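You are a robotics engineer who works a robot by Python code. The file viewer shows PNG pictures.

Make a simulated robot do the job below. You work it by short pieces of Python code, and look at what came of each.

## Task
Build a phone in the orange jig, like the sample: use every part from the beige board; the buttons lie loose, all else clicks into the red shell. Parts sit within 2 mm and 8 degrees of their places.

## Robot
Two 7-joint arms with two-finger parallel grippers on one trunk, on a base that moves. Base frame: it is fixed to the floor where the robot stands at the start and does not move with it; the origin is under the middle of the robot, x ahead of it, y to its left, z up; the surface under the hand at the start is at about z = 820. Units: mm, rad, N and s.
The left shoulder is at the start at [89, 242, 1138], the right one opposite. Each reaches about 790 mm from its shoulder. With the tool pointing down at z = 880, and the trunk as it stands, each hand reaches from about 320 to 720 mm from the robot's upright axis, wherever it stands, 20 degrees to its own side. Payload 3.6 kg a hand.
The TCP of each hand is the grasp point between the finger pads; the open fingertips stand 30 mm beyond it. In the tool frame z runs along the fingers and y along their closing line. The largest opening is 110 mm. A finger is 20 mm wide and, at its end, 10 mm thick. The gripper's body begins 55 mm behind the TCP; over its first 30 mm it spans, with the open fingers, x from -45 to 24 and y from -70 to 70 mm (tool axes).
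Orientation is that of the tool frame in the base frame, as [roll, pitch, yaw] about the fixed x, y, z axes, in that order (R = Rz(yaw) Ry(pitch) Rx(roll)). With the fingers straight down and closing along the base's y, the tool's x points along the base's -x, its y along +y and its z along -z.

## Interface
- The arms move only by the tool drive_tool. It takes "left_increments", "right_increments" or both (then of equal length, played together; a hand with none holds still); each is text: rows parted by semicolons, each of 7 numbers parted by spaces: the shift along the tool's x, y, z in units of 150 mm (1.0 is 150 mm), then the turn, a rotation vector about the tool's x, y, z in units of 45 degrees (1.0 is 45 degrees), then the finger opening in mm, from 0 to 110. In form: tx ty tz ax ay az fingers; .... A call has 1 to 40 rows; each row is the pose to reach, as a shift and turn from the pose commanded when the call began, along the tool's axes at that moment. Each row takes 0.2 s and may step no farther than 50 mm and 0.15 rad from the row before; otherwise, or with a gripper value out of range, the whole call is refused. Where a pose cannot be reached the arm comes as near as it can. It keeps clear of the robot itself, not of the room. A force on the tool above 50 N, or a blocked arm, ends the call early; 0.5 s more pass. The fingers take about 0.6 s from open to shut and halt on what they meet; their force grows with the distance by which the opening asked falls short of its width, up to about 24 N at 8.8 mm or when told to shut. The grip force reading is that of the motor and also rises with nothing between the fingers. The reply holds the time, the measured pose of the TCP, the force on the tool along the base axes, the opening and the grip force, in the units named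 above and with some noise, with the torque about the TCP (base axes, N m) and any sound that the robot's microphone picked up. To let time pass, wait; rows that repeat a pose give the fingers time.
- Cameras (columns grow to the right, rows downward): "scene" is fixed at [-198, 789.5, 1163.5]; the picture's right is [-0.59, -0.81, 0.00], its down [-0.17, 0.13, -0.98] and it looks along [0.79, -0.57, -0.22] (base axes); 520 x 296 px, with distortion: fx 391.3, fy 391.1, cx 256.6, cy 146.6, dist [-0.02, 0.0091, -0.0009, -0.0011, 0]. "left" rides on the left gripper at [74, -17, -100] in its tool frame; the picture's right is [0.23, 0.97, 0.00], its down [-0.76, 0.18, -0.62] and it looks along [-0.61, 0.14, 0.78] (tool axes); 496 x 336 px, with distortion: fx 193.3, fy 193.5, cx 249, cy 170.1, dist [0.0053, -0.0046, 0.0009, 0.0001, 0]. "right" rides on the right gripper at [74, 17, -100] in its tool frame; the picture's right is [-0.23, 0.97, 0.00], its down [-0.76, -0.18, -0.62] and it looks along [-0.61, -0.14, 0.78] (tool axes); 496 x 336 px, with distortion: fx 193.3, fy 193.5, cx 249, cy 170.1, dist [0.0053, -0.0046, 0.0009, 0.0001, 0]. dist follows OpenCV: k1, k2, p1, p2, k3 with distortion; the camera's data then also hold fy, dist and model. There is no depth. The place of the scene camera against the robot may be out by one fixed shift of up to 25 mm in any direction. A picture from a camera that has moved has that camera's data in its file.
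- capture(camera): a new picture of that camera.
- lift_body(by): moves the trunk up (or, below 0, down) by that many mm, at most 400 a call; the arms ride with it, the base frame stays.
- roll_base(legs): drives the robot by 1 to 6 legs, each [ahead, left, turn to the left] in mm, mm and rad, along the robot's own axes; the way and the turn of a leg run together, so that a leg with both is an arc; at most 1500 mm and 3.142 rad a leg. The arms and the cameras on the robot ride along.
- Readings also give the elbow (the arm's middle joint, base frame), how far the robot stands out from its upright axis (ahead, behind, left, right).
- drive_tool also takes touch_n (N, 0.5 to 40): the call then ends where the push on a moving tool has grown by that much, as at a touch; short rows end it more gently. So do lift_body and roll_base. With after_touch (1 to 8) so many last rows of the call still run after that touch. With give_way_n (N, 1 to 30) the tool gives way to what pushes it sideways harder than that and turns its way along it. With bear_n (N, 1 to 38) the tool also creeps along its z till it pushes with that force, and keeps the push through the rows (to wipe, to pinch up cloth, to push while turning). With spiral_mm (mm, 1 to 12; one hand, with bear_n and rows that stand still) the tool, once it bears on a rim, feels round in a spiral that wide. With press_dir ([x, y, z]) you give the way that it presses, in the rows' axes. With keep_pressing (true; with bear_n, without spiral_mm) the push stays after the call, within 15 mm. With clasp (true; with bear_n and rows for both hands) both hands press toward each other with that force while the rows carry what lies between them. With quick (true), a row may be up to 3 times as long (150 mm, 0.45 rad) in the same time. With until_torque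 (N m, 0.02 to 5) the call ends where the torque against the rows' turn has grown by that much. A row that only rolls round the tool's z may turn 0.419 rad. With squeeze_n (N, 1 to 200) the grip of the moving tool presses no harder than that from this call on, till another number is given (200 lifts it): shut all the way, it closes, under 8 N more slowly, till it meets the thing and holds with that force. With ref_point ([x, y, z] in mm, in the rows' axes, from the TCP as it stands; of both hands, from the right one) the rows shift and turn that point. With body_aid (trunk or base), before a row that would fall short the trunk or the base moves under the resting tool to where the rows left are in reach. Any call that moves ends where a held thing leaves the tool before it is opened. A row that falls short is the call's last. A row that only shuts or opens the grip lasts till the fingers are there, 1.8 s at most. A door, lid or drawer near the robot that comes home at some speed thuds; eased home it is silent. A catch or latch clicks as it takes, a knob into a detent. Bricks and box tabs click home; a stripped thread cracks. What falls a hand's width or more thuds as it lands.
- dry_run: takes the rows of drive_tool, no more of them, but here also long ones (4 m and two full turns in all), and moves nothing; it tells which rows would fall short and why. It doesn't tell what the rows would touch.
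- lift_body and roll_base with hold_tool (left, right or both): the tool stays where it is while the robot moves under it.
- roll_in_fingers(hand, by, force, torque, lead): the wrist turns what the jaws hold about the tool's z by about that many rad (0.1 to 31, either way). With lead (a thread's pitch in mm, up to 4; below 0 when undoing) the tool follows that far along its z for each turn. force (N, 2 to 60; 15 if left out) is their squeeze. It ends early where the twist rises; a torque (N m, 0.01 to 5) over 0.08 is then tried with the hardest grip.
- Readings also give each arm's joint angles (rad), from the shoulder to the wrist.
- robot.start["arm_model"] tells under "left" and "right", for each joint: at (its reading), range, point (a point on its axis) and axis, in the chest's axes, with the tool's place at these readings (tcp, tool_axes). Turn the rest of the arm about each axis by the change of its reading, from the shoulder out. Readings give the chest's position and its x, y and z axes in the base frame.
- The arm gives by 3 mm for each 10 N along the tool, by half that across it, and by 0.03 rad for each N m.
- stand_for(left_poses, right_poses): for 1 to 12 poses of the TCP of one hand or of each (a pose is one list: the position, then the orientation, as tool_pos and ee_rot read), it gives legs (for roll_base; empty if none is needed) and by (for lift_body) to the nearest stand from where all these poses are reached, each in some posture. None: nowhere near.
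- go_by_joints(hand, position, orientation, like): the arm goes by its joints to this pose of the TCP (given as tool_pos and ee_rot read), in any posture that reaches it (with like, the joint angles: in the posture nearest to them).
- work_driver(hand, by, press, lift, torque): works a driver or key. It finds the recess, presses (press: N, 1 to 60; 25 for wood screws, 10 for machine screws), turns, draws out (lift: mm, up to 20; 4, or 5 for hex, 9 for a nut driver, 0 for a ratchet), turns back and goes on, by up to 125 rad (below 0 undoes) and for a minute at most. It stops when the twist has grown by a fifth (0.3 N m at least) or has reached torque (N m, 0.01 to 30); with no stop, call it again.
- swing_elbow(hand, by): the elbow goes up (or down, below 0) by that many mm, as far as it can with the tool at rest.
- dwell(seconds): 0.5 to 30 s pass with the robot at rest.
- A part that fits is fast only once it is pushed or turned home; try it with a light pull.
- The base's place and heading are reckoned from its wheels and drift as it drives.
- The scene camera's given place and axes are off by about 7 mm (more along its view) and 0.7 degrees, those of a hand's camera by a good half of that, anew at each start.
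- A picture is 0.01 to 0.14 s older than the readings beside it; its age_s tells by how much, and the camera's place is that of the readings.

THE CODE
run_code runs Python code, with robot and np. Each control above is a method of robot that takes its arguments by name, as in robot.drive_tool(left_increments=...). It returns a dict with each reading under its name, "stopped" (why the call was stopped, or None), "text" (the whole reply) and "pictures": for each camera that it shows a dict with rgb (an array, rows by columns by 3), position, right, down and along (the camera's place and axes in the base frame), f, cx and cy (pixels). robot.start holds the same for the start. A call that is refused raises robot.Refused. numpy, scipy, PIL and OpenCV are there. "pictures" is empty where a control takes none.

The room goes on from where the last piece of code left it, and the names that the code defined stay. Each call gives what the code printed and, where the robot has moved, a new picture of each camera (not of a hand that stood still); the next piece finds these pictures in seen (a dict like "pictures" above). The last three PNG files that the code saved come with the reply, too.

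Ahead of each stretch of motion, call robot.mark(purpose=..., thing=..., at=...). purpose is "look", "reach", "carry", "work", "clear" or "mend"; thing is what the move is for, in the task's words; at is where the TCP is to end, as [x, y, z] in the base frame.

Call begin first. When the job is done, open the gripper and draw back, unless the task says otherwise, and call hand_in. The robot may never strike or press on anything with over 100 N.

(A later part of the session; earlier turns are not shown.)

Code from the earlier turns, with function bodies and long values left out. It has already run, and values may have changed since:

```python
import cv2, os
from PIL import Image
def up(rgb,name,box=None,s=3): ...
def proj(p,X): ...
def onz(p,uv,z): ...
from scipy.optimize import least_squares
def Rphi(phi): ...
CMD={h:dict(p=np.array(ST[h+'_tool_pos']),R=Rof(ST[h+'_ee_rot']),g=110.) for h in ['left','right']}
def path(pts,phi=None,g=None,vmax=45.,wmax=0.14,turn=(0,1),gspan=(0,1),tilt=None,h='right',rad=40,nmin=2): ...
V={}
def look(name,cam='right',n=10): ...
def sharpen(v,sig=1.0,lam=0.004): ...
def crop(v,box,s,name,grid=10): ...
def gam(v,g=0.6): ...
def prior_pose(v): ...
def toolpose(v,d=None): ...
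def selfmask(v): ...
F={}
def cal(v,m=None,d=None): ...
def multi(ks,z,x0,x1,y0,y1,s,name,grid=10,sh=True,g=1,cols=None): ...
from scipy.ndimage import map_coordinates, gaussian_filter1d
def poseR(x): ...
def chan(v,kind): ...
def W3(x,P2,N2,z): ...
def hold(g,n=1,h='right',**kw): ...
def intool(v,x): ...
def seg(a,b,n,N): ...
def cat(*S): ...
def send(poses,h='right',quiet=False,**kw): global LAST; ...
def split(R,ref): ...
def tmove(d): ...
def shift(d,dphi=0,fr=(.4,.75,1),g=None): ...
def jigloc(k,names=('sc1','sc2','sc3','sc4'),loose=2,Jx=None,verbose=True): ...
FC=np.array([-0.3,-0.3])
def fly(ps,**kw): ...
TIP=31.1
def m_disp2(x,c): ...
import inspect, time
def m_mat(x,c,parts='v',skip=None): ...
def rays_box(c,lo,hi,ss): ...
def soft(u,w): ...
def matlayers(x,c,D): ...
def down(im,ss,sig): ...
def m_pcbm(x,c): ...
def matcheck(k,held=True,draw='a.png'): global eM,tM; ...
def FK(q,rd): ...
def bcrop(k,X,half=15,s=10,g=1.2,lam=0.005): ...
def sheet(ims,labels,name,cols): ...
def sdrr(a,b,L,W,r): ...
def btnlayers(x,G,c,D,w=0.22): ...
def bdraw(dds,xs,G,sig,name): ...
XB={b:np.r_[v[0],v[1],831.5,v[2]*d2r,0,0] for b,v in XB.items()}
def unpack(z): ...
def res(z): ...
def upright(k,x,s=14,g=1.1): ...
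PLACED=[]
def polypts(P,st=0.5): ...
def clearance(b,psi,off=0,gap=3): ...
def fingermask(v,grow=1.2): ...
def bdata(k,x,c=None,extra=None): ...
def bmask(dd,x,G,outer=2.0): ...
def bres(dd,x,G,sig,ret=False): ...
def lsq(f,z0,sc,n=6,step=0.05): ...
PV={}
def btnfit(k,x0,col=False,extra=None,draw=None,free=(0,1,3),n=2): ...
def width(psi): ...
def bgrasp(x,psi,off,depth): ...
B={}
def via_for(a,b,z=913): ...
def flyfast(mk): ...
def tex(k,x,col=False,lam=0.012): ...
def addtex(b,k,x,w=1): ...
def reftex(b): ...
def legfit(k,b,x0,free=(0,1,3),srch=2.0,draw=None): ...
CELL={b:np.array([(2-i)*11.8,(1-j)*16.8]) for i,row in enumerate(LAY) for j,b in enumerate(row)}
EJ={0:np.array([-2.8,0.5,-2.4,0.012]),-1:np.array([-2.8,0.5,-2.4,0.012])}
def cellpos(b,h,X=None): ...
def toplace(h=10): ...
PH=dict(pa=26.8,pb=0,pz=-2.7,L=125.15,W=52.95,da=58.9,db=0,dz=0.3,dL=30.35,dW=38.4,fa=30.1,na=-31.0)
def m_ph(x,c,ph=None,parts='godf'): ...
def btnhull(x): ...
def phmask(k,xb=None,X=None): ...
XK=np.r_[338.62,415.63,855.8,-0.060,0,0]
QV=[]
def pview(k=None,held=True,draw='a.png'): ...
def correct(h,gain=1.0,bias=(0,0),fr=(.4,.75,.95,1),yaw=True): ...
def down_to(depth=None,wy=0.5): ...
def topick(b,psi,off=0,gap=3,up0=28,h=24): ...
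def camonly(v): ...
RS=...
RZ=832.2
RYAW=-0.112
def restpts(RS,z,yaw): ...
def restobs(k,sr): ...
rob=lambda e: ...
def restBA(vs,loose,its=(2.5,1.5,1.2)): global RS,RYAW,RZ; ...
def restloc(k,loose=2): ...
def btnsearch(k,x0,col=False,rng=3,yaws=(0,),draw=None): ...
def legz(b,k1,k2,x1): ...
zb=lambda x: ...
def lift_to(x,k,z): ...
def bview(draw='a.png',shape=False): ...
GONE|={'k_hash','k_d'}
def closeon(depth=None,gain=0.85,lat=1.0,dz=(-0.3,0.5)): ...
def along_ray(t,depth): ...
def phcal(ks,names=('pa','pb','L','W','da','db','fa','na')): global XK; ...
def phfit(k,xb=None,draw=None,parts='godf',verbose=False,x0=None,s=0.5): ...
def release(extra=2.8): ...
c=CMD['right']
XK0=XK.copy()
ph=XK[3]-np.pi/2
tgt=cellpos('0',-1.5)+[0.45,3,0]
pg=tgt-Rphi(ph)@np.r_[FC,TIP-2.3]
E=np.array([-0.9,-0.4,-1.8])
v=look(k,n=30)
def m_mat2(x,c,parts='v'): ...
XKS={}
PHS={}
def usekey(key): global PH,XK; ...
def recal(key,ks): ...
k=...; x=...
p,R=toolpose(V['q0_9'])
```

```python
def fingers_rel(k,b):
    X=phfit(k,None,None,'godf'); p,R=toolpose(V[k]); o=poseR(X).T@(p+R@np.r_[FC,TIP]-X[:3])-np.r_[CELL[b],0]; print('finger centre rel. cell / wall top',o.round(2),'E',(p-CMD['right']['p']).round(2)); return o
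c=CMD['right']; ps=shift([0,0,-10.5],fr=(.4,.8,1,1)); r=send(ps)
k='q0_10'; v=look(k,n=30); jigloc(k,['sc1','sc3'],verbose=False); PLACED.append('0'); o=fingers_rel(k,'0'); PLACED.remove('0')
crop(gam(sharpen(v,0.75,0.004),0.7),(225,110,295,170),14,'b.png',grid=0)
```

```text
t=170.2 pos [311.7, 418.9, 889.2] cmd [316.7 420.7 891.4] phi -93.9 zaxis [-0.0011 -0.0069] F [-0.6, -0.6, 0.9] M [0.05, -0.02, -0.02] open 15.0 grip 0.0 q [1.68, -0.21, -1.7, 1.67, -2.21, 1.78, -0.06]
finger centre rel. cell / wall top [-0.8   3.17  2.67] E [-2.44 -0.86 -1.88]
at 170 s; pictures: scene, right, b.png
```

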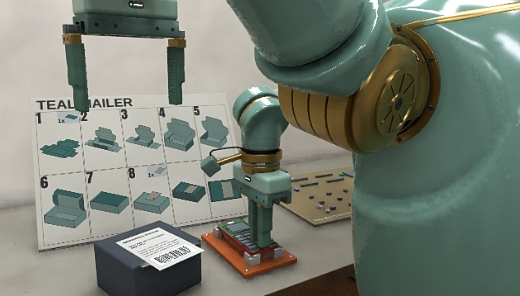

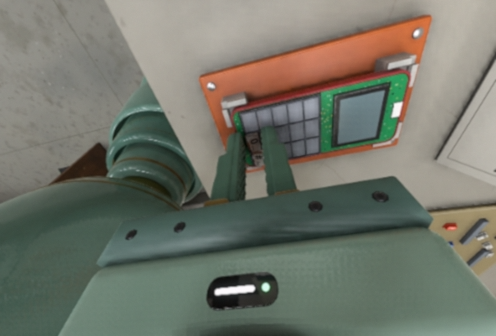

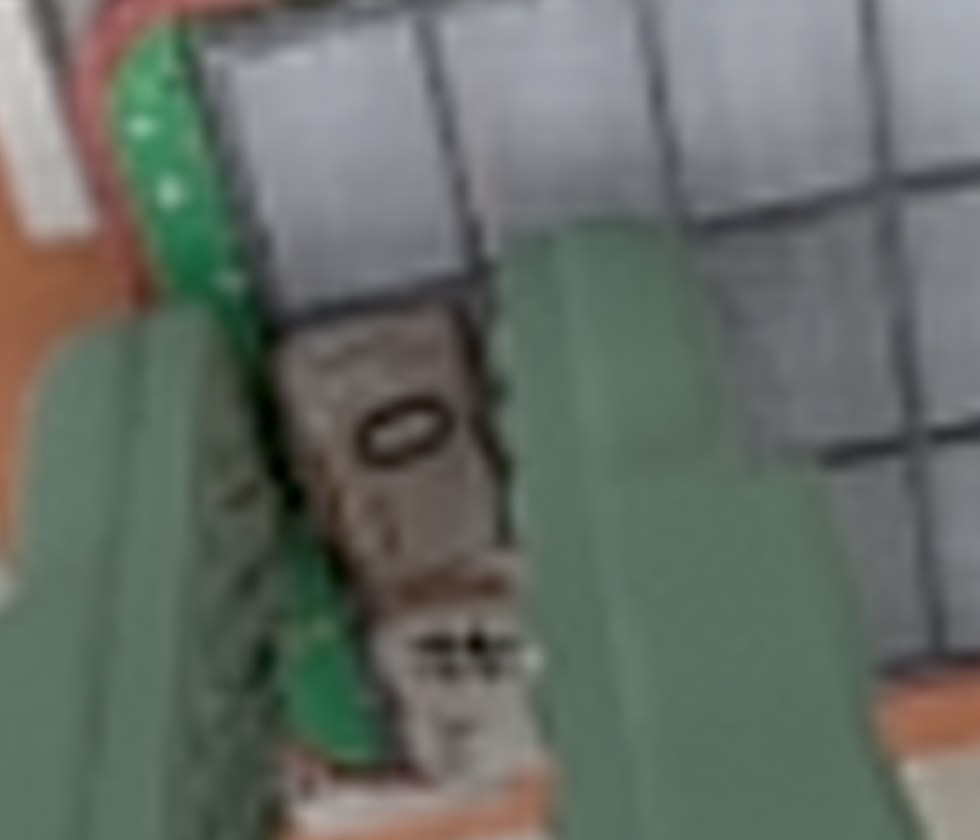

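```python
r=send(shift([1.05,0,-0.4],fr=(.7,1,1)))
k='q0_11'; v=look(k,n=30); jigloc(k,['sc1','sc3'],verbose=False); PLACED.append('0'); o=fingers_rel(k,'0'); PLACED.remove('0')
```

```text
t=171.0 pos [314.8, 420.8, 888.5] cmd [317.7 420.7 891. ] phi -93.9 zaxis [-0.0031 -0.0078] F [0.4, 0.6, -0.7] M [-0.03, -0.03, 0.02] open 15.0 grip 0.1 q [1.68, -0.21, -1.7, 1.66, -2.21, 1.77, -0.07]
finger centre rel. cell / wall top [1.1  4.14 1.9 ] E [-1.28 -0.06 -2.25]
at 171 s; pictures: scene
```

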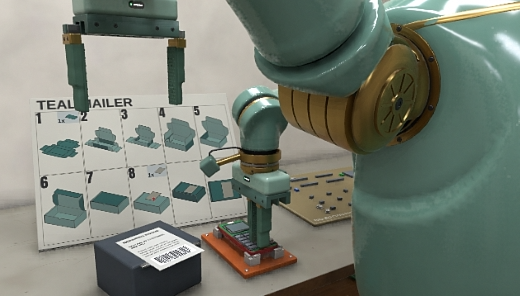

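```python
r=hold(10.3,n=2)
k='q0_12'; v=look(k,n=30); jigloc(k,['sc1','sc3'],verbose=False); PLACED.append('0'); o=fingers_rel(k,'0'); PLACED.remove('0')
ims=[crop(gam(sharpen(V[kk],0.75,0.004),0.7),(232,115,282,170),16,None,grid=0) for kk in('q0_11','q0_12')]; Image.fromarray(np.hstack(ims)).save('b.png')
for kk in('q0_10','q0_11','q0_12'):
    X=phfit(kk,np.r_[cellpos('0',-1.5),XK[3],0,0],None,'godf'); x=legfit(kk,'0',np.r_[cellpos('0',-1.5),XK[3],0,0],srch=1.5); print(kk,(poseR(X).T@(x[:3]-cellpos('0',0,X))).round(2),round(x[3]-XK[3],3),legfit.ncc)
```

```text
t=171.8 pos [314.8, 420.5, 888.6] cmd [317.7 420.7 891. ] phi -93.9 zaxis [-0.0031 -0.0078] F [0.5, -0.5, 0.2] M [-0.01, 0.0, 0.03] open 9.8 grip 0.0 q [1.68, -0.21, -1.7, 1.66, -2.21, 1.77, -0.07]
    ['right_mean force: [-0.35, 0.28, -0.02]']
finger centre rel. cell / wall top [0.64 3.92 2.01] E [-1.3  -0.38 -2.17]
q0_10 [ 0.11 -0.   -1.47] -0.006 0.8721625541769502
q0_11 [-0.04 -0.03 -1.49] 0.019 0.8685855114911338
q0_12 [ 1.9  -0.64 -1.45] 0.001 0.8609526545222341
at 172 s; pictures: scene, right, b.png
```

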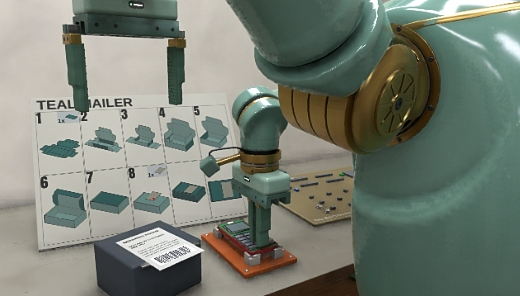

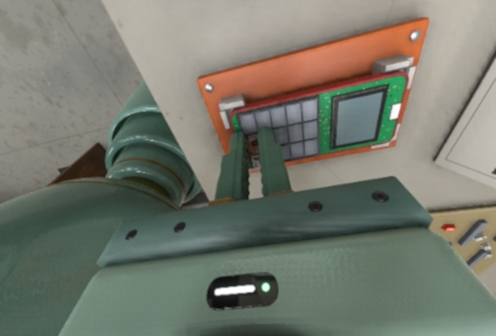

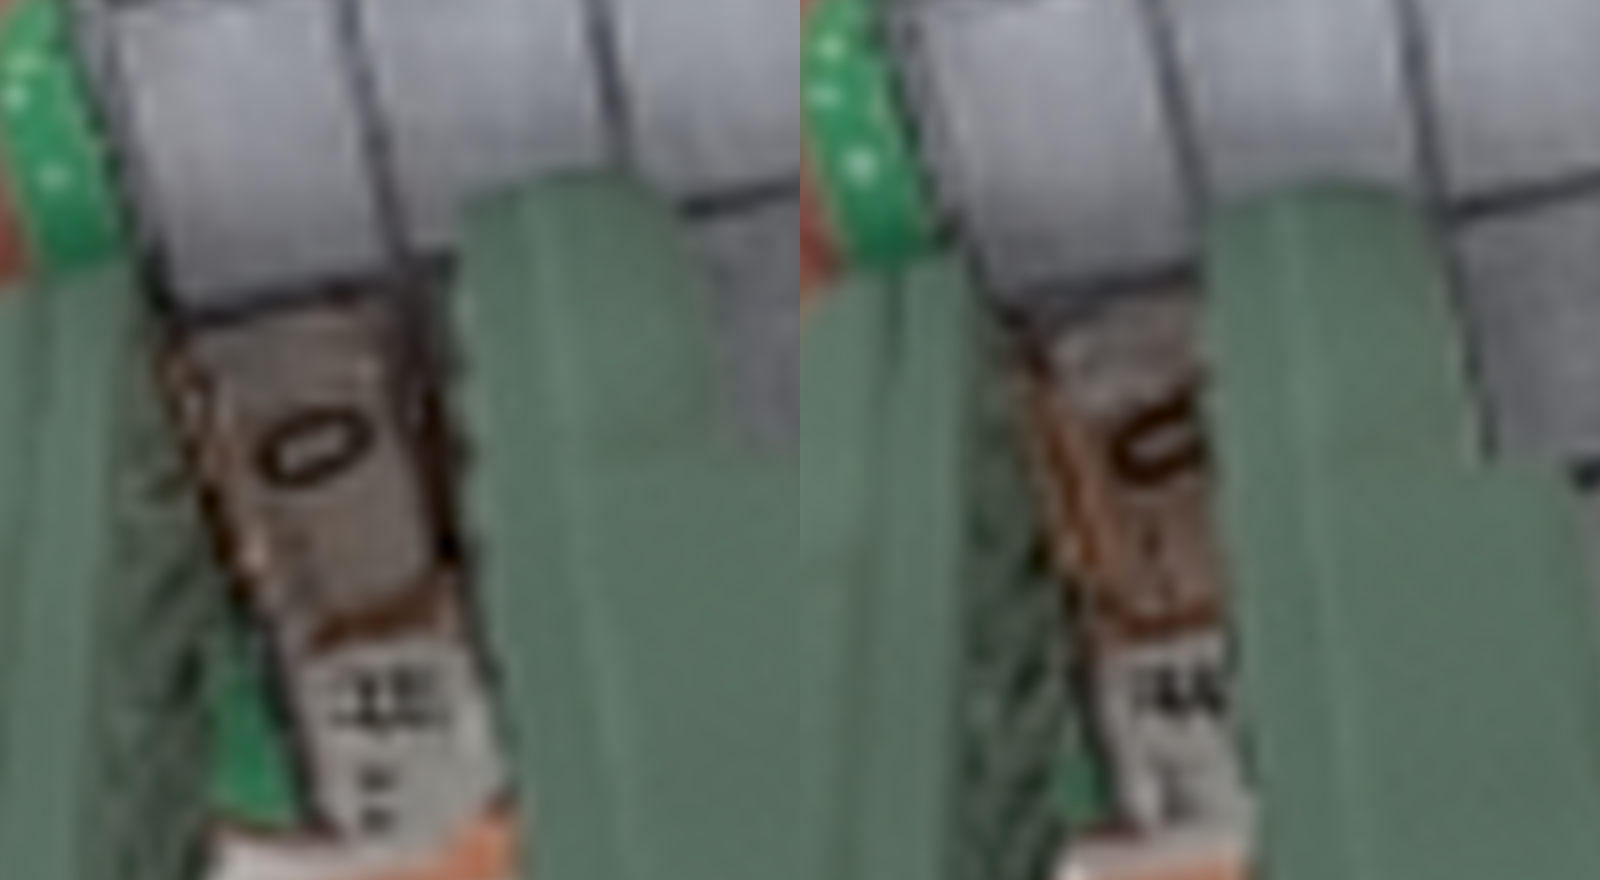

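```python
r=hold(14,n=2)
k='q0_13'; v=look(k,n=30); jigloc(k,['sc1','sc3'],verbose=False); PLACED.append('0'); o=fingers_rel(k,'0'); PLACED.remove('0')
ims=[crop(gam(sharpen(V[kk],0.75,0.004),0.7),(232,115,282,170),16,None,grid=0) for kk in('q0_11','q0_13')]; Image.fromarray(np.hstack(ims)).save('b.png')
for kk in('q0_13',):
  for b in '0#':
    X=phfit(kk,np.r_[cellpos('0',-1.5),XK[3],0,0],None,'godf'); x=legfit(kk,b,np.r_[cellpos(b,-1.5),XK[3],0,0],srch=1.5); print(kk,b,(poseR(X).T@(x[:3]-cellpos(b,0,X))).round(2),round(x[3]-XK[3],3),legfit.ncc)
```

```text
t=172.4 pos [314.9, 421.0, 890.2] cmd [317.7 420.7 891. ] phi -93.9 zaxis [-0.0031 -0.0078] F [-0.2, -0.5, -0.5] M [-0.02, 0.0, -0.02] open 13.9 grip 0.1 q [1.68, -0.21, -1.7, 1.66, -2.21, 1.77, -0.07]
    ['right_mean force: [-0.01, 0.03, -0.18]']
finger centre rel. cell / wall top [1.05 4.18 2.53] E [-0.95 -0.13 -1.67]
q0_13 0 [ 0.34  0.93 -1.43] -0.064 0.9040018821754461
q0_13 # [ 0.15  0.73 -1.43] 0.017 0.8463626984452362
at 172 s; pictures: scene, right, b.png
```

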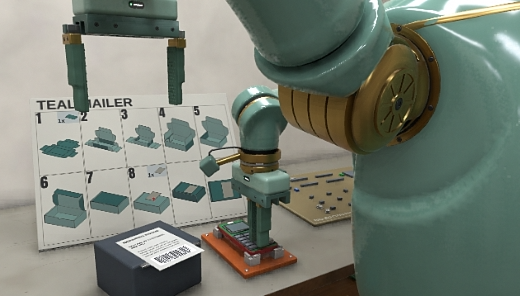

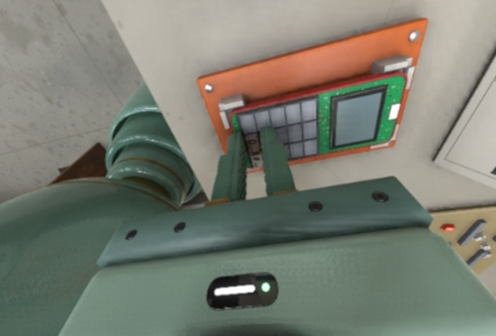

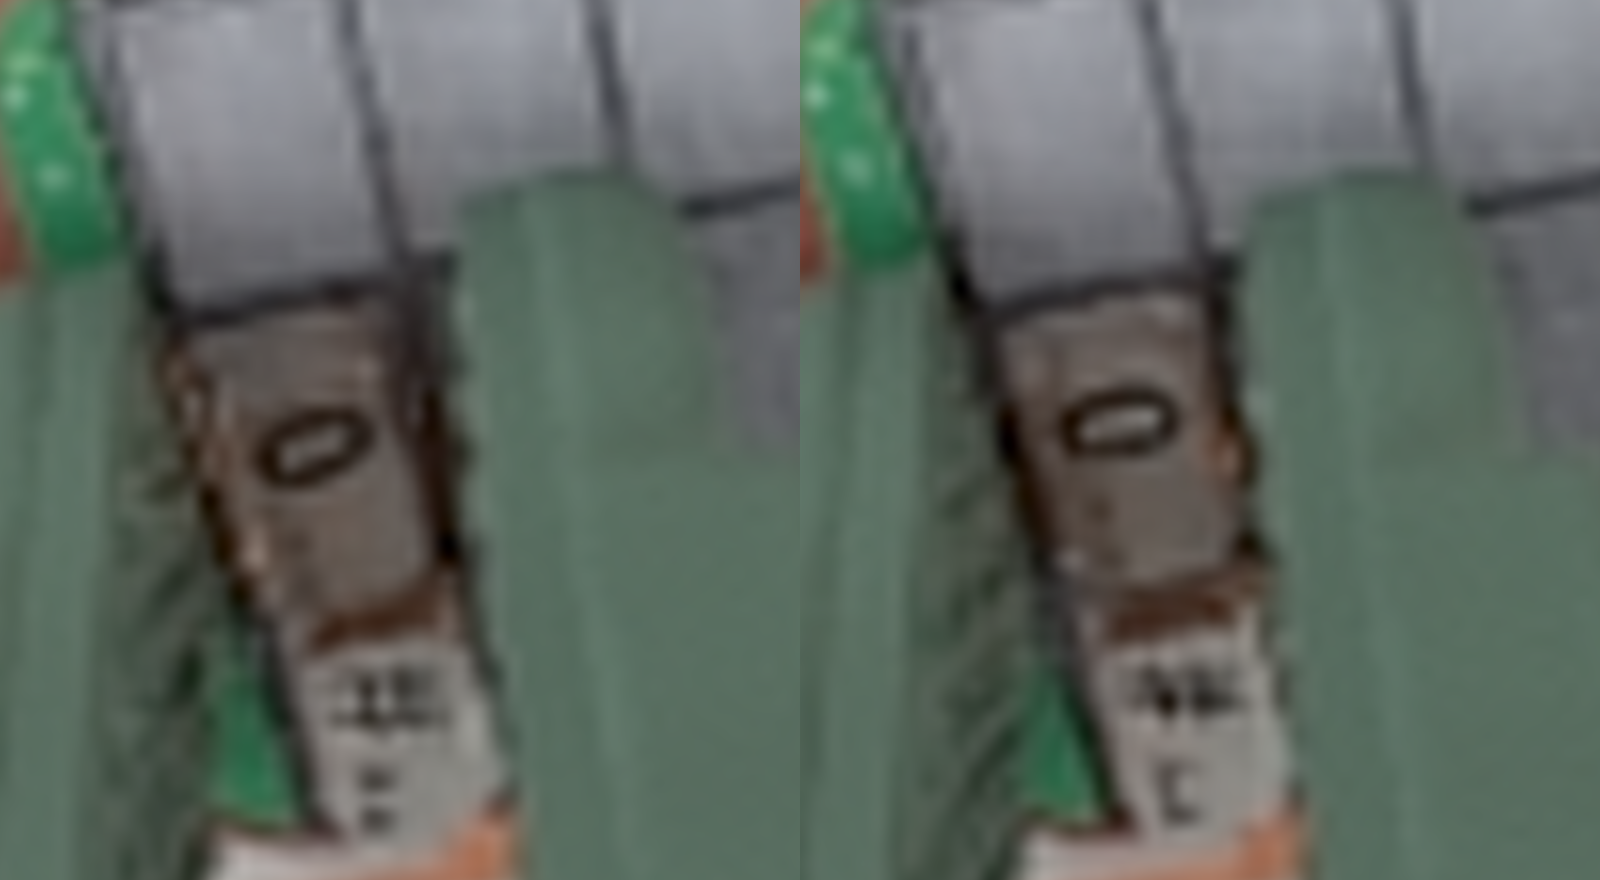

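```python
PLACED.append('0'); HW=2.3; DEPTH=1.75
EJ[0]=np.array([-1.1,-0.4,-1.8,0.008]); EJ[-1]=np.array([-1.5,-0.4,-1.9,-0.004])
EB=np.array([-3.0,-0.5,0.2]); GONE|={'k_d'}
def topick(b,psi,off=0,gap=3,up0=28,h=22):
    B.clear(); B.update(b=b,psi=psi,off=off,gap=gap,n=0)
    pg,ph=bgrasp(XB[b],psi,off,DEPTH); p=CMD['right']['p']
    robot.mark(purpose='reach',thing='button '+b,at=pg.round(1).tolist()); pg=pg-EB
    pts=[p+[0,0,up0]]+via_for(p,pg)+[pg+[0,0,h+22],pg+[0,0,h]]
    r=flyfast(lambda w:path(pts,phi=ph,g=width(psi)+2*gap,turn=(0.08,0.9),gspan=(0.15,0.6),wmax=w,rad=45))
    v=bview(); up(gam(sharpen(v,0.8,0.008),0.8)['rgb'],'b.png',s=3,box=(0,0,496,240)); return v
for k in('k0_2','k0_3'):
    x=btnsearch(k,XB['6'],rng=1.2); print(x.round(2),btnfit.rms); addtex('6',k,x,w=2); PV['6',k]=x
v=topick('6',0,off=-1)
```

```text
[ 623.5  -188.8   832.58   -3.43    0.      0.  ] 1.9673856119795752
[ 623.45 -188.71  832.58   -3.43    0.      0.  ] 2.0058588843463663
t=176.5 pos [622.5, -193.5, 886.9] cmd [ 627.6 -189.   883.7] phi 162.7 zaxis [-0.0026 -0.0082] F [0.4, -0.1, 0.9] M [-0.03, 0.0, -0.01] open 18.8 grip 0.1 q [1.62, 0.99, -1.55, 1.01, -2.13, 1.74, -0.1]
resect k6_1 2 [-0.68  0.46  0.47] [0.0019 0.0003 0.0015] rms 0.12 tool [ 621.88 -193.27  886.78]
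  ncc 0.94 6 [ 622.71 -189.27  832.58   -3.45] was [ 623.48 -188.86  832.58   -3.44] | in tool [-0.06 -4.15 23.06] yaw err -0.010 E [-5.8 -4.2  3. ]
at 176 s; pictures: scene, right, a.png, b.png
```

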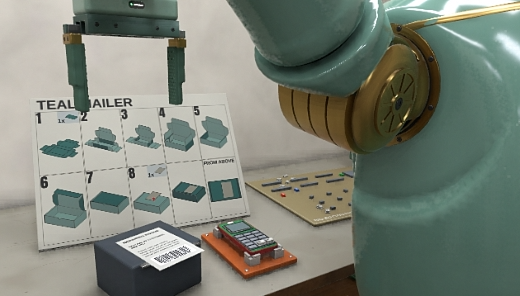

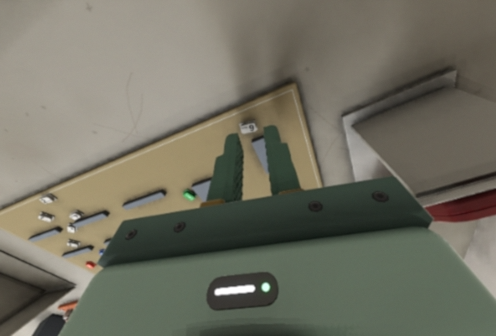

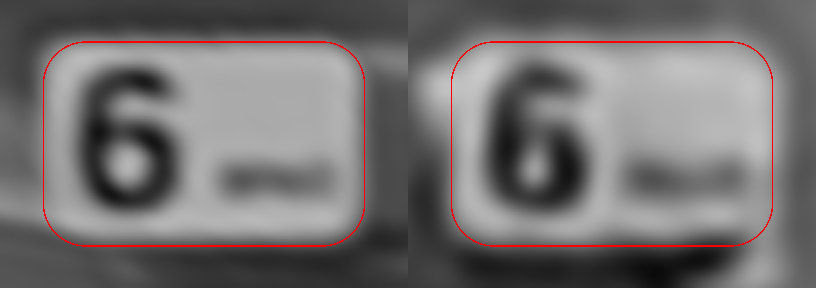

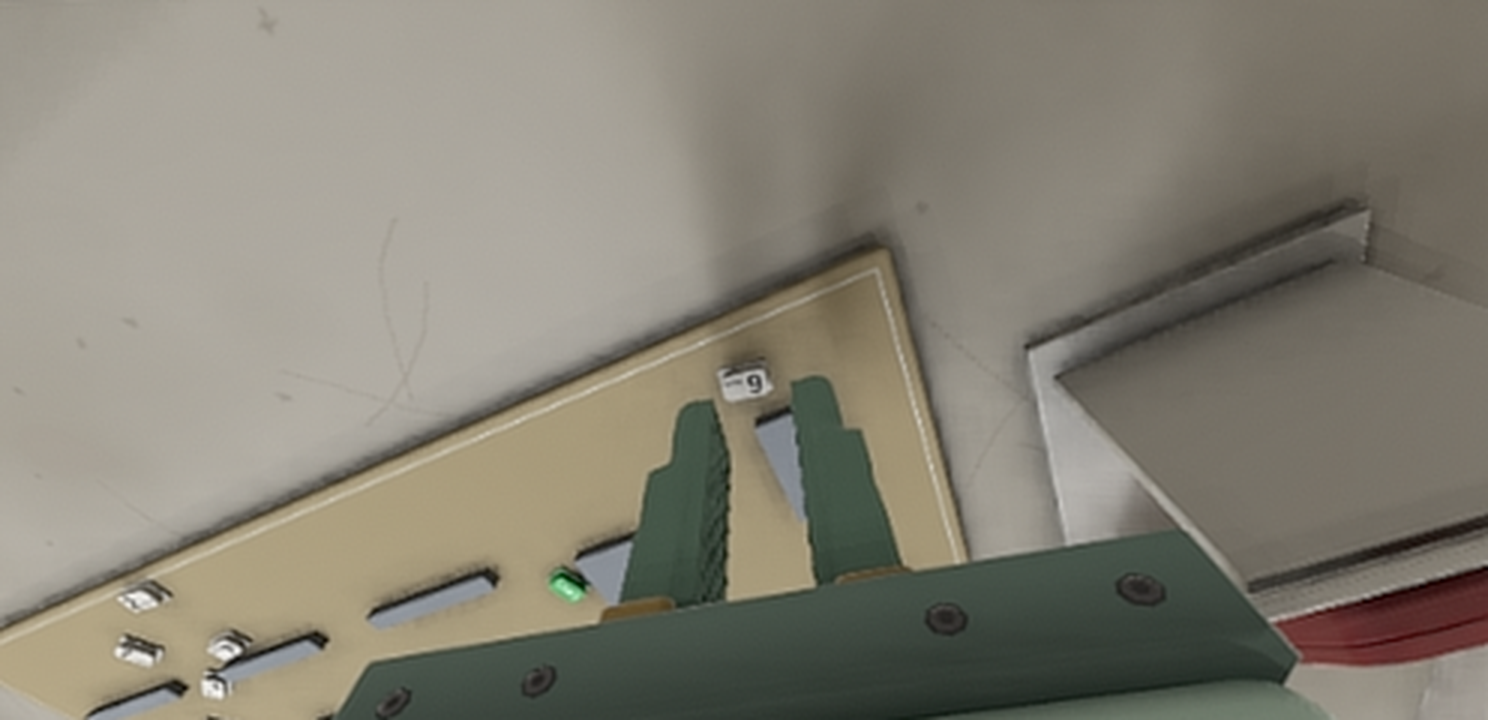

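```python
c=cal('k6_1')
for nm,uv,z in [('base corner',(343,115),822),('base far',(456,69),822),('plate low corner',(352,125),824),('board corner',(293,89),826)]: print(nm,onz(c,uv,z).round(0))
# top edge of the stand seen from two views
up(gam(sharpen(V['m1'],0.8,0.008),0.8)['rgb'],'a.png',s=6,box=(0,170,110,336))
multi(['k6_1','r1'],826,380,700,-380,-150,2.5,'b.png',grid=20,g=0.8)
```

```text
base corner [ 584. -270.  822.]
base far [ 577. -359.  822.]
plate low corner [ 571. -274.  824.]
board corner [ 631. -238.  826.]
at 176 s; pictures: a.png, b.png
```

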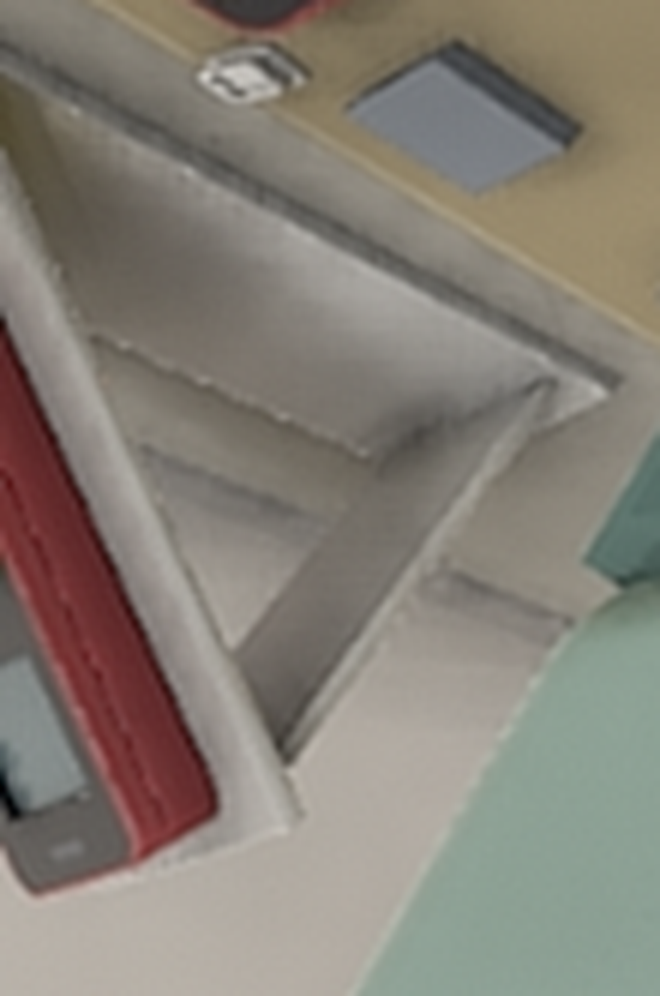

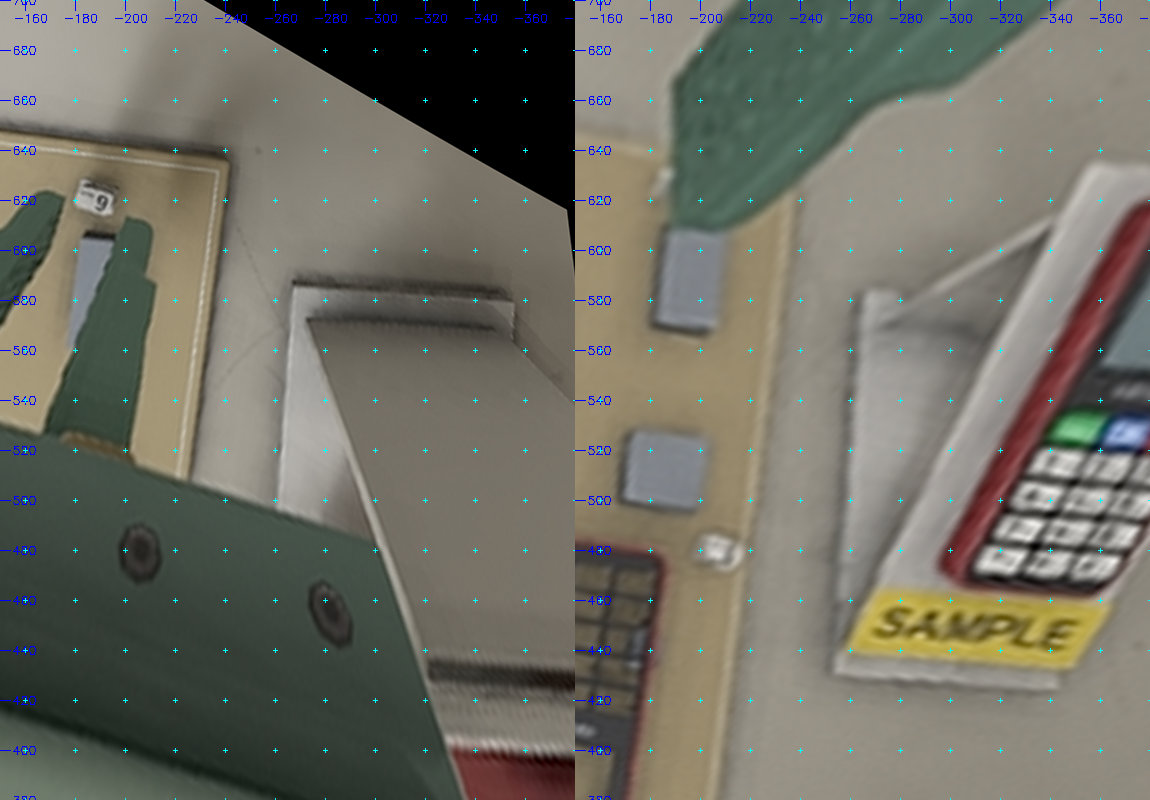

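```python
LN=np.array([654.3,-152.5,272.5,826.3,-0.1308])   # far, right, left offsets along the board's axes, z, yaw
def linepts(LN):
    u=np.array([np.cos(LN[4]),np.sin(LN[4]),0]); w=np.array([-u[1],u[0],0]); P=[];N=[]
    for t in np.arange(-146,268,8.): P.append(LN[0]*u+t*w); N.append(u)
    for t in np.arange(360,650,8.): P+= [t*u+LN[1]*w,t*u+LN[2]*w]; N+=[w,w]
    return np.array(P)+[0,0,LN[3]],np.array(N)
def lineobs(k,sr):
    c=cal(k); P,N=linepts(LN); T=np.c_[-N[:,1],N[:,0],N[:,2]]; dist=np.linalg.norm(c['position']-P,axis=1)
    uv=proj(c,P); n=proj(c,P+.3*N)-uv; t=proj(c,P+.3*T)-uv; t/=np.linalg.norm(t,axis=1,keepdims=True)+1e-9; nn=np.c_[-t[:,1],t[:,0]]; nn*=np.sign((nn*n).sum(1))[:,None]
    o=np.arange(-sr-1,sr+1.01,.1); Q=uv[:,None]+o[None,:,None]*nn[:,None]; mk=selfmask(V[k]); out=[]; ch=cv2.GaussianBlur(chan(c,'lum'),(0,0),.4)
    ok=(Q[...,0].min(1)>1)&(Q[...,1].min(1)>1)&(Q[...,0].max(1)<494)&(Q[...,1].max(1)<334)&(dist<240)&(np.linalg.norm(n,axis=1)>0.3*0.8)
    for i in np.where(ok)[0]:
        if mk[Q[i,:,1].astype(int),Q[i,:,0].astype(int)].max(): continue
        pr=sum(map_coordinates(ch,[Q[i,:,1]+dd*t[i,1],Q[i,:,0]+dd*t[i,0]],order=3,mode='nearest') for dd in(-2,-1,0,1,2))/5
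        j=pr[10:-10].argmax()+10
        if j in(10,len(o)-11) or pr[j]-max(pr[max(0,j-16)],pr[min(len(o)-1,j+16)])<4: continue
        out.append((i,Q[i,j],nn[i]))
    return [np.array(z) for z in zip(*out)] if out else None
u=np.array([np.cos(-0.1308),np.sin(-0.1308)]); w=np.array([-u[1],u[0]])
for pt in (onz(cal('k6_1'),(293,89.5),826.3),F['corner1']['X']): print(pt[:2]@u,pt[:2]@w)
LN[1]=onz(cal('k6_1'),(293,89.5),826.3)[:2]@w; LN[2]=F['corner1']['X'][:2]@w
ks=['m1','m2','s1','s2','k0_1','k0_2','k0_3','p1','p2']
for sr in(4,2,1.5):
    O={k:lineobs(k,sr) for k in ks}; O={k:o for k,o in O.items() if o is not None}
    r=least_squares(lambda z:np.concatenate([rob(((proj(cal(k),linepts(z)[0][i])-q)*n).sum(1)/.3) for k,(i,q,n) in O.items()]),LN,x_scale=[1,1,1,1,.003]); LN=r.x
    print(LN.round(4),{k:len(o[0]) for k,o in O.items()},np.sqrt(np.mean(r.fun**2)).round(2))
def restloc(k,loose=2):
    prior_pose(V[k])
    for sr in (2.5,1.3):
        O=restobs(k,sr); L=lineobs(k,sr); parts=[(restpts(RS,RZ,RYAW)[0][O[0]],O[1],O[2])] if O else []
        if L: parts.append((linepts(LN)[0][L[0]],L[1],L[2]))
        if not parts or sum(len(p[0]) for p in parts)<14: return False
        P,q,n=[np.vstack(z) for z in zip(*parts)]
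        f=lambda d: np.r_[rob(((proj(cal(k,None,d),P)-q)*n).sum(1)/0.15),d/np.r_[.5,.5,.4,.001,.001,.0015]/loose]
        r=least_squares(f,V[k]['d'],x_scale=[1,1,1,.003,.003,.003]); V[k]['d']=r.x
    C=np.linalg.inv(r.jac.T@r.jac); print('restloc',k,[len(p[0]) for p in parts],r.x[:3].round(2),r.x[3:].round(4),'sd',np.sqrt(np.diag(C))[:3].round(2),'tool',toolpose(V[k])[0].round(2)); return True
restloc('k6_1'); x=legfit('k6_1','6',XB['6']); print(x.round(2)); B['x']=x; print(intool(V['k6_1'],x)[0]-np.r_[FC,TIP])
```

```text
656.3912998811209 -153.69416276544843
654.5136275427881 273.5561933636259
[  652.5164  -137.4775 10135.2299   830.2915    -0.1514] {'s1': 4, 's2': 7, 'k0_1': 5, 'k0_2': 1, 'k0_3': 1, 'p1': 3, 'p2': 3} 1.66
[      654.0328      -143.2964 -23500842.892        829.6387        -0.1413] {'s1': 5, 's2': 10, 'k0_1': 1, 'k0_2': 2, 'k0_3': 2, 'p1': 6, 'p2': 5} 1.14
[ 6.54684500e+02 -1.44665800e+02  1.70099101e+11  8.29309400e+02 -1.38900000e-01] {'s1': 5, 's2': 11, 'k0_2': 1, 'k0_3': 1, 'p1': 4, 'p2': 5} 0.95
[ 622.71 -189.27  832.58   -3.45    0.      0.  ]
[-0.06060871 -4.15380391 23.05994909]
at 176 s; pictures: none, as the robot has not moved
```

```python
yw=-0.127; u=np.array([np.cos(yw),np.sin(yw)]); w=np.array([-u[1],u[0]])
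pr_=onz(cal('k6_1'),(292.7,89.7),826.3)[:2]; pl_=F['corner1']['X'][:2]
LN=np.array([(pr_@u+pl_@u)/2,pr_@w,pl_@w,826.3,yw]); print(LN,pr_@u,pl_@u); LN0=LN.copy()
for k in ('k0_1','s1','m2','k6_1'):
    o=lineobs(k,3); 
    if o: print(k,len(o[0]),(((o[1]-proj(cal(k),linepts(LN)[0][o[0]]))*o[2]).sum(1)).round(1)[::3])
for sr in(3,2,1.5):
    O={k:lineobs(k,sr) for k in ks}; O={k:o for k,o in O.items() if o is not None}
    r=least_squares(lambda z:np.r_[np.concatenate([rob(((proj(cal(k),linepts(z)[0][i])-q)*n).sum(1)/.3) for k,(i,q,n) in O.items()]),(z-LN0)/[2,2,2,1,.005]],LN,x_scale=[1,1,1,1,.003]); LN=r.x
    print(LN.round(4),{k:len(o[0]) for k,o in O.items()},np.sqrt(np.mean(r.fun**2)).round(2))
print(restloc('k6_1')); x=legfit('k6_1','6',XB['6']); print(x.round(2)); B['x']=x; print(intool(V['k6_1'],x)[0]-np.r_[FC,TIP])
```

```text
[ 655.64726855 -155.91501264  271.06707249  826.3          -0.127     ] 655.7461241008862 655.5484129931046
k0_1 27 [2.3 2.4 2.5 2.5 2.6 2.8 2.8 2.8 2.9]
s1 3 [2.6]
k6_1 34 [0.9 1.  1.  1.1 1.2 1.3 1.2 0.9 0.8 0.7 0.7 0.8]
[ 657.9143 -151.0766  271.0671  826.9096   -0.1314] {'s1': 3, 's2': 5, 'k0_1': 27, 'k0_2': 13, 'k0_3': 13, 'p1': 3, 'p2': 3} 0.81
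[ 657.9422 -150.8445  271.0671  826.9266   -0.132 ] {'s1': 3, 's2': 9, 'k0_1': 39, 'k0_2': 38, 'k0_3': 37, 'p1': 4, 'p2': 3} 0.42
[ 657.9431 -150.8352  271.0671  826.9372   -0.132 ] {'s1': 4, 's2': 8, 'k0_1': 39, 'k0_2': 38, 'k0_3': 37, 'p1': 4, 'p2': 3} 0.41
restloc k6_1 [14, 35] [-0.43  1.45 -0.78] [ 0.0022 -0.      0.0001] sd [0.12 0.13 0.22] tool [ 622.13 -192.27  885.53]
True
[ 623.52 -188.56  832.58   -3.45    0.      0.  ]
[ 0.536973   -4.02858603 21.82048736]
at 176 s; pictures: none, as the robot has not moved
```

```python
def down_to(depth=None,wy=0.5,bias=(0,0.7,0.5)):
    b=B['b']; x=B['x'].copy(); x[3]=wy*x[3]+(1-wy)*XB[b][3]; XB[b]=x
    pg,ph=bgrasp(x,B['psi'],B['off'],DEPTH if depth is None else depth); c=CMD['right']; p,R=toolpose(V[B['k']])
    r=send(shift(pg-p+bias,ph-split(R,c['phi'])[0],fr=(.35,.7,.92,1,1)))
    return bview()
v=down_to()
```

```text
t=177.6 pos [626.2, -186.6, 862.7] cmd [ 630.2 -185.3  860.6] phi 162.7 zaxis [-0.0016 -0.0085] F [0.0, -0.2, -0.1] M [0.0, 0.01, 0.0] open 18.8 grip 0.0 q [1.57, 0.96, -1.54, 0.98, -2.11, 1.68, -0.08]
restloc k6_2 [33] [-0.45 -0.07  0.13] [ 0.0002 -0.      0.0008] sd [0.34 0.13 0.75] tool [ 625.3  -186.89  862.6 ]
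  ncc 0.91 6 [ 623.43 -188.43  832.58   -3.43] was [ 623.52 -188.56  832.58   -3.45] | in tool [-1.06  2.04 -1.07] yaw err 0.016 E [-4.9 -1.6  2. ]
at 178 s; pictures: scene, right, a.png
```

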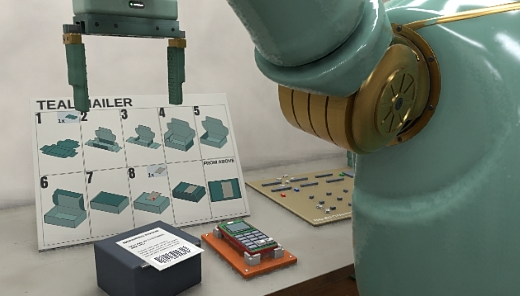

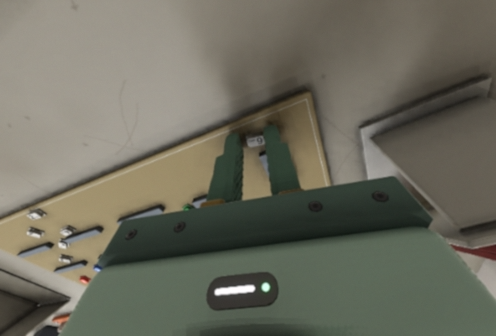

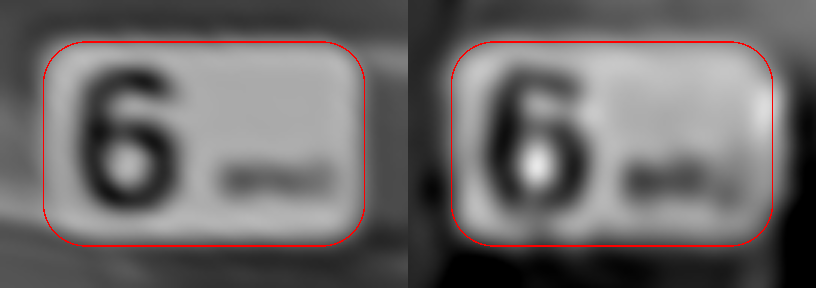

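```python
src=inspect.getsource(restobs).replace('dist<260','dist<340').replace('g[j]<6','g[j]<4'); exec(src)
for k in('k6_1','k6_2'):
    restloc(k); x=legfit(k,'6',XB['6']); print(x.round(2),intool(V[k],x)[0]-np.r_[FC,TIP],camonly(V[k]).round(1),V[k]['rd']['right_tool_pos'],FK(V[k]['rd']['right_joint angles'],V[k]['rd'])[0].round(1))
for k in('k0_1','k0_2','k0_3'): print(k,toolpose(V[k])[0].round(1),camonly(V[k]).round(1),V[k]['rd']['right_tool_pos'],FK(V[k]['rd']['right_joint angles'],V[k]['rd'])[0].round(1))
```

```text
restloc k6_1 [35, 35] [-0.47  1.4  -0.83] [ 0.0025 -0.0003 -0.0001] sd [0.11 0.1  0.2 ] tool [ 622.09 -192.32  885.48]
[ 623.52 -188.6   832.58   -3.45    0.      0.  ] [ 0.56300341 -4.02298875 21.76627004] [ 622.6 -193.9  885.7] [622.5, -193.5, 886.9] [ 622.6 -192.5  888.5]
restloc k6_2 [13, 33] [-0.51 -0.08 -0.  ] [ 0.0001 -0.0001  0.001 ] sd [0.16 0.12 0.32] tool [ 625.24 -186.9   862.47]
[ 623.45 -188.47  832.58   -3.43    0.      0.  ] [-0.98790157  2.04945622 -1.20197432] [ 625.3 -187.   862.2] [626.2, -186.6, 862.7] [ 625.7 -187.3  864.5]
k0_1 [628.2 -37.1 890. ] [628.6 -36.4 890.7] [628.1, -36.3, 888.9] [627.4 -37.2 891. ]
k0_2 [628.9 -38.3 861.4] [629.2 -38.2 862.2] [630.9, -37.4, 860.9] [627.9 -39.  861.7]
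k0_3 [628.2 -36.  862.7] [628.8 -35.8 862.9] [628.3, -35.9, 862.3] [627.6 -35.5 863.3]
at 178 s; pictures: none, as the robot has not moved
```

```python
def trim(depth=None,lat=1.0,gain=0.8):
    t=B['t']-np.r_[FC,TIP]; D=DEPTH if depth is None else depth; d=np.array([0,gain*t[1] if abs(t[1])>0.6 else 0,0.8*(t[2]+D)])
    ex=t[0]-B['off']
    if abs(ex)>1.8: d[0]=0.7*ex
    c=CMD['right']; p=tmove(d); XB[B['b']]=B['x']; print('trim',d.round(2))
    send([(p,c['R'],c['g'])]*2,quiet=True); return bview()
def legtilt(k,b,x):
    ax=4 if abs(np.cos(B['psi']))>.5 else 5
    y=legfit(k,b,x,free=(0,1,3,ax),srch=0.5); return y,y[ax]
def grip():
    b=B['b']; k0=B['k']; t0=B['t'].copy(); XB[b]=B['x']; p0=toolpose(V[k0])[0]; th0=legtilt(k0,b,B['x'])[1]
    r=hold(width(B['psi'])-3.2,n=2); v=bview(); th=legtilt(B['k'],b,B['x'])[1]
    print('tool moved',(toolpose(v)[0]-p0).round(2),'along-pad change %.2f'%(B['t'][0]-t0[0]),'tilt before %.3f after %.3f'%(th0,th)); B.update(t0=t0,th0=th0,th1=th); return v
B['x']=x; B['t']=intool(V['k6_2'],x)[0]
v=trim()
```

```text
trim [0.   1.64 0.44]
restloc k6_3 [13, 32] [-0.51  1.08 -0.14] [ 0.001  -0.0003  0.0002] sd [0.14 0.1  0.29] tool [ 624.95 -187.86  861.43]
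  ncc 0.94 6 [ 623.5  -188.61  832.58   -3.41] was [ 623.45 -188.47  832.58   -3.43] | in tool [-0.91  1.22 -2.25] yaw err 0.029 E [-4.7 -1.   1.2]
at 178 s; pictures: scene, a.png
```

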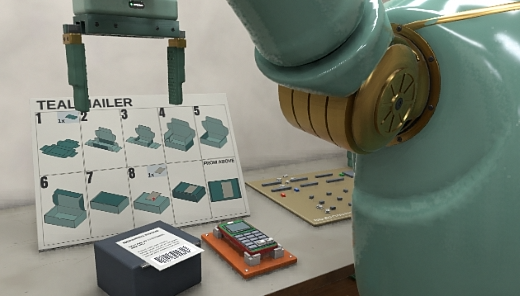

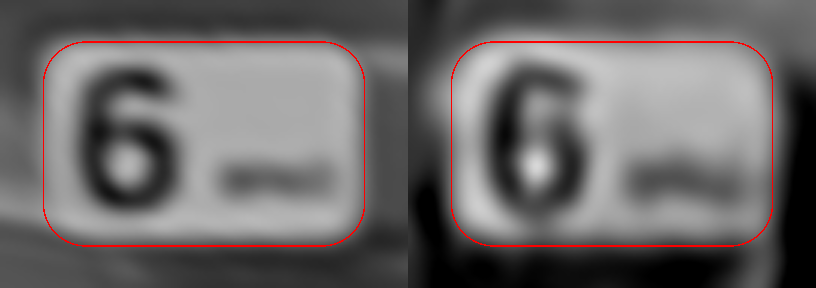

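```python
v=grip()
ims=[crop(gam(sharpen(V[kk],0.75,0.004),0.6),(232,120,278,160),16,None,grid=0) for kk in('k6_3','k6_4')]; Image.fromarray(np.hstack(ims)).save('b.png')
```

```text
t=178.9 pos [625.3, -189.4, 862.1] cmd [ 629.7 -186.9  860.2] phi 162.7 zaxis [-0.0016 -0.0085] F [1.1, 0.0, -0.8] M [-0.03, 0.03, 0.0] open 12.8 grip 6.4 q [1.57, 0.96, -1.54, 0.98, -2.11, 1.68, -0.09]
    ['right_mean force: [-0.04, -0.08, 0.14]']
restloc k6_4 [12, 32] [-0.43  0.57 -0.  ] [-0.0002 -0.0003  0.0001] sd [0.16 0.11 0.33] tool [ 624.87 -188.63  862.17]
  ncc 0.94 6 [ 622.71 -187.74  832.58   -3.42] was [ 623.5  -188.61  832.58   -3.41] | in tool [-2.08 -0.17 -1.52] yaw err 0.027 E [-4.8 -1.8  2. ]
tool moved [-0.08 -0.77  0.74] along-pad change -1.17 tilt before -0.027 after -0.060
at 179 s; pictures: scene, right, a.png, b.png
```

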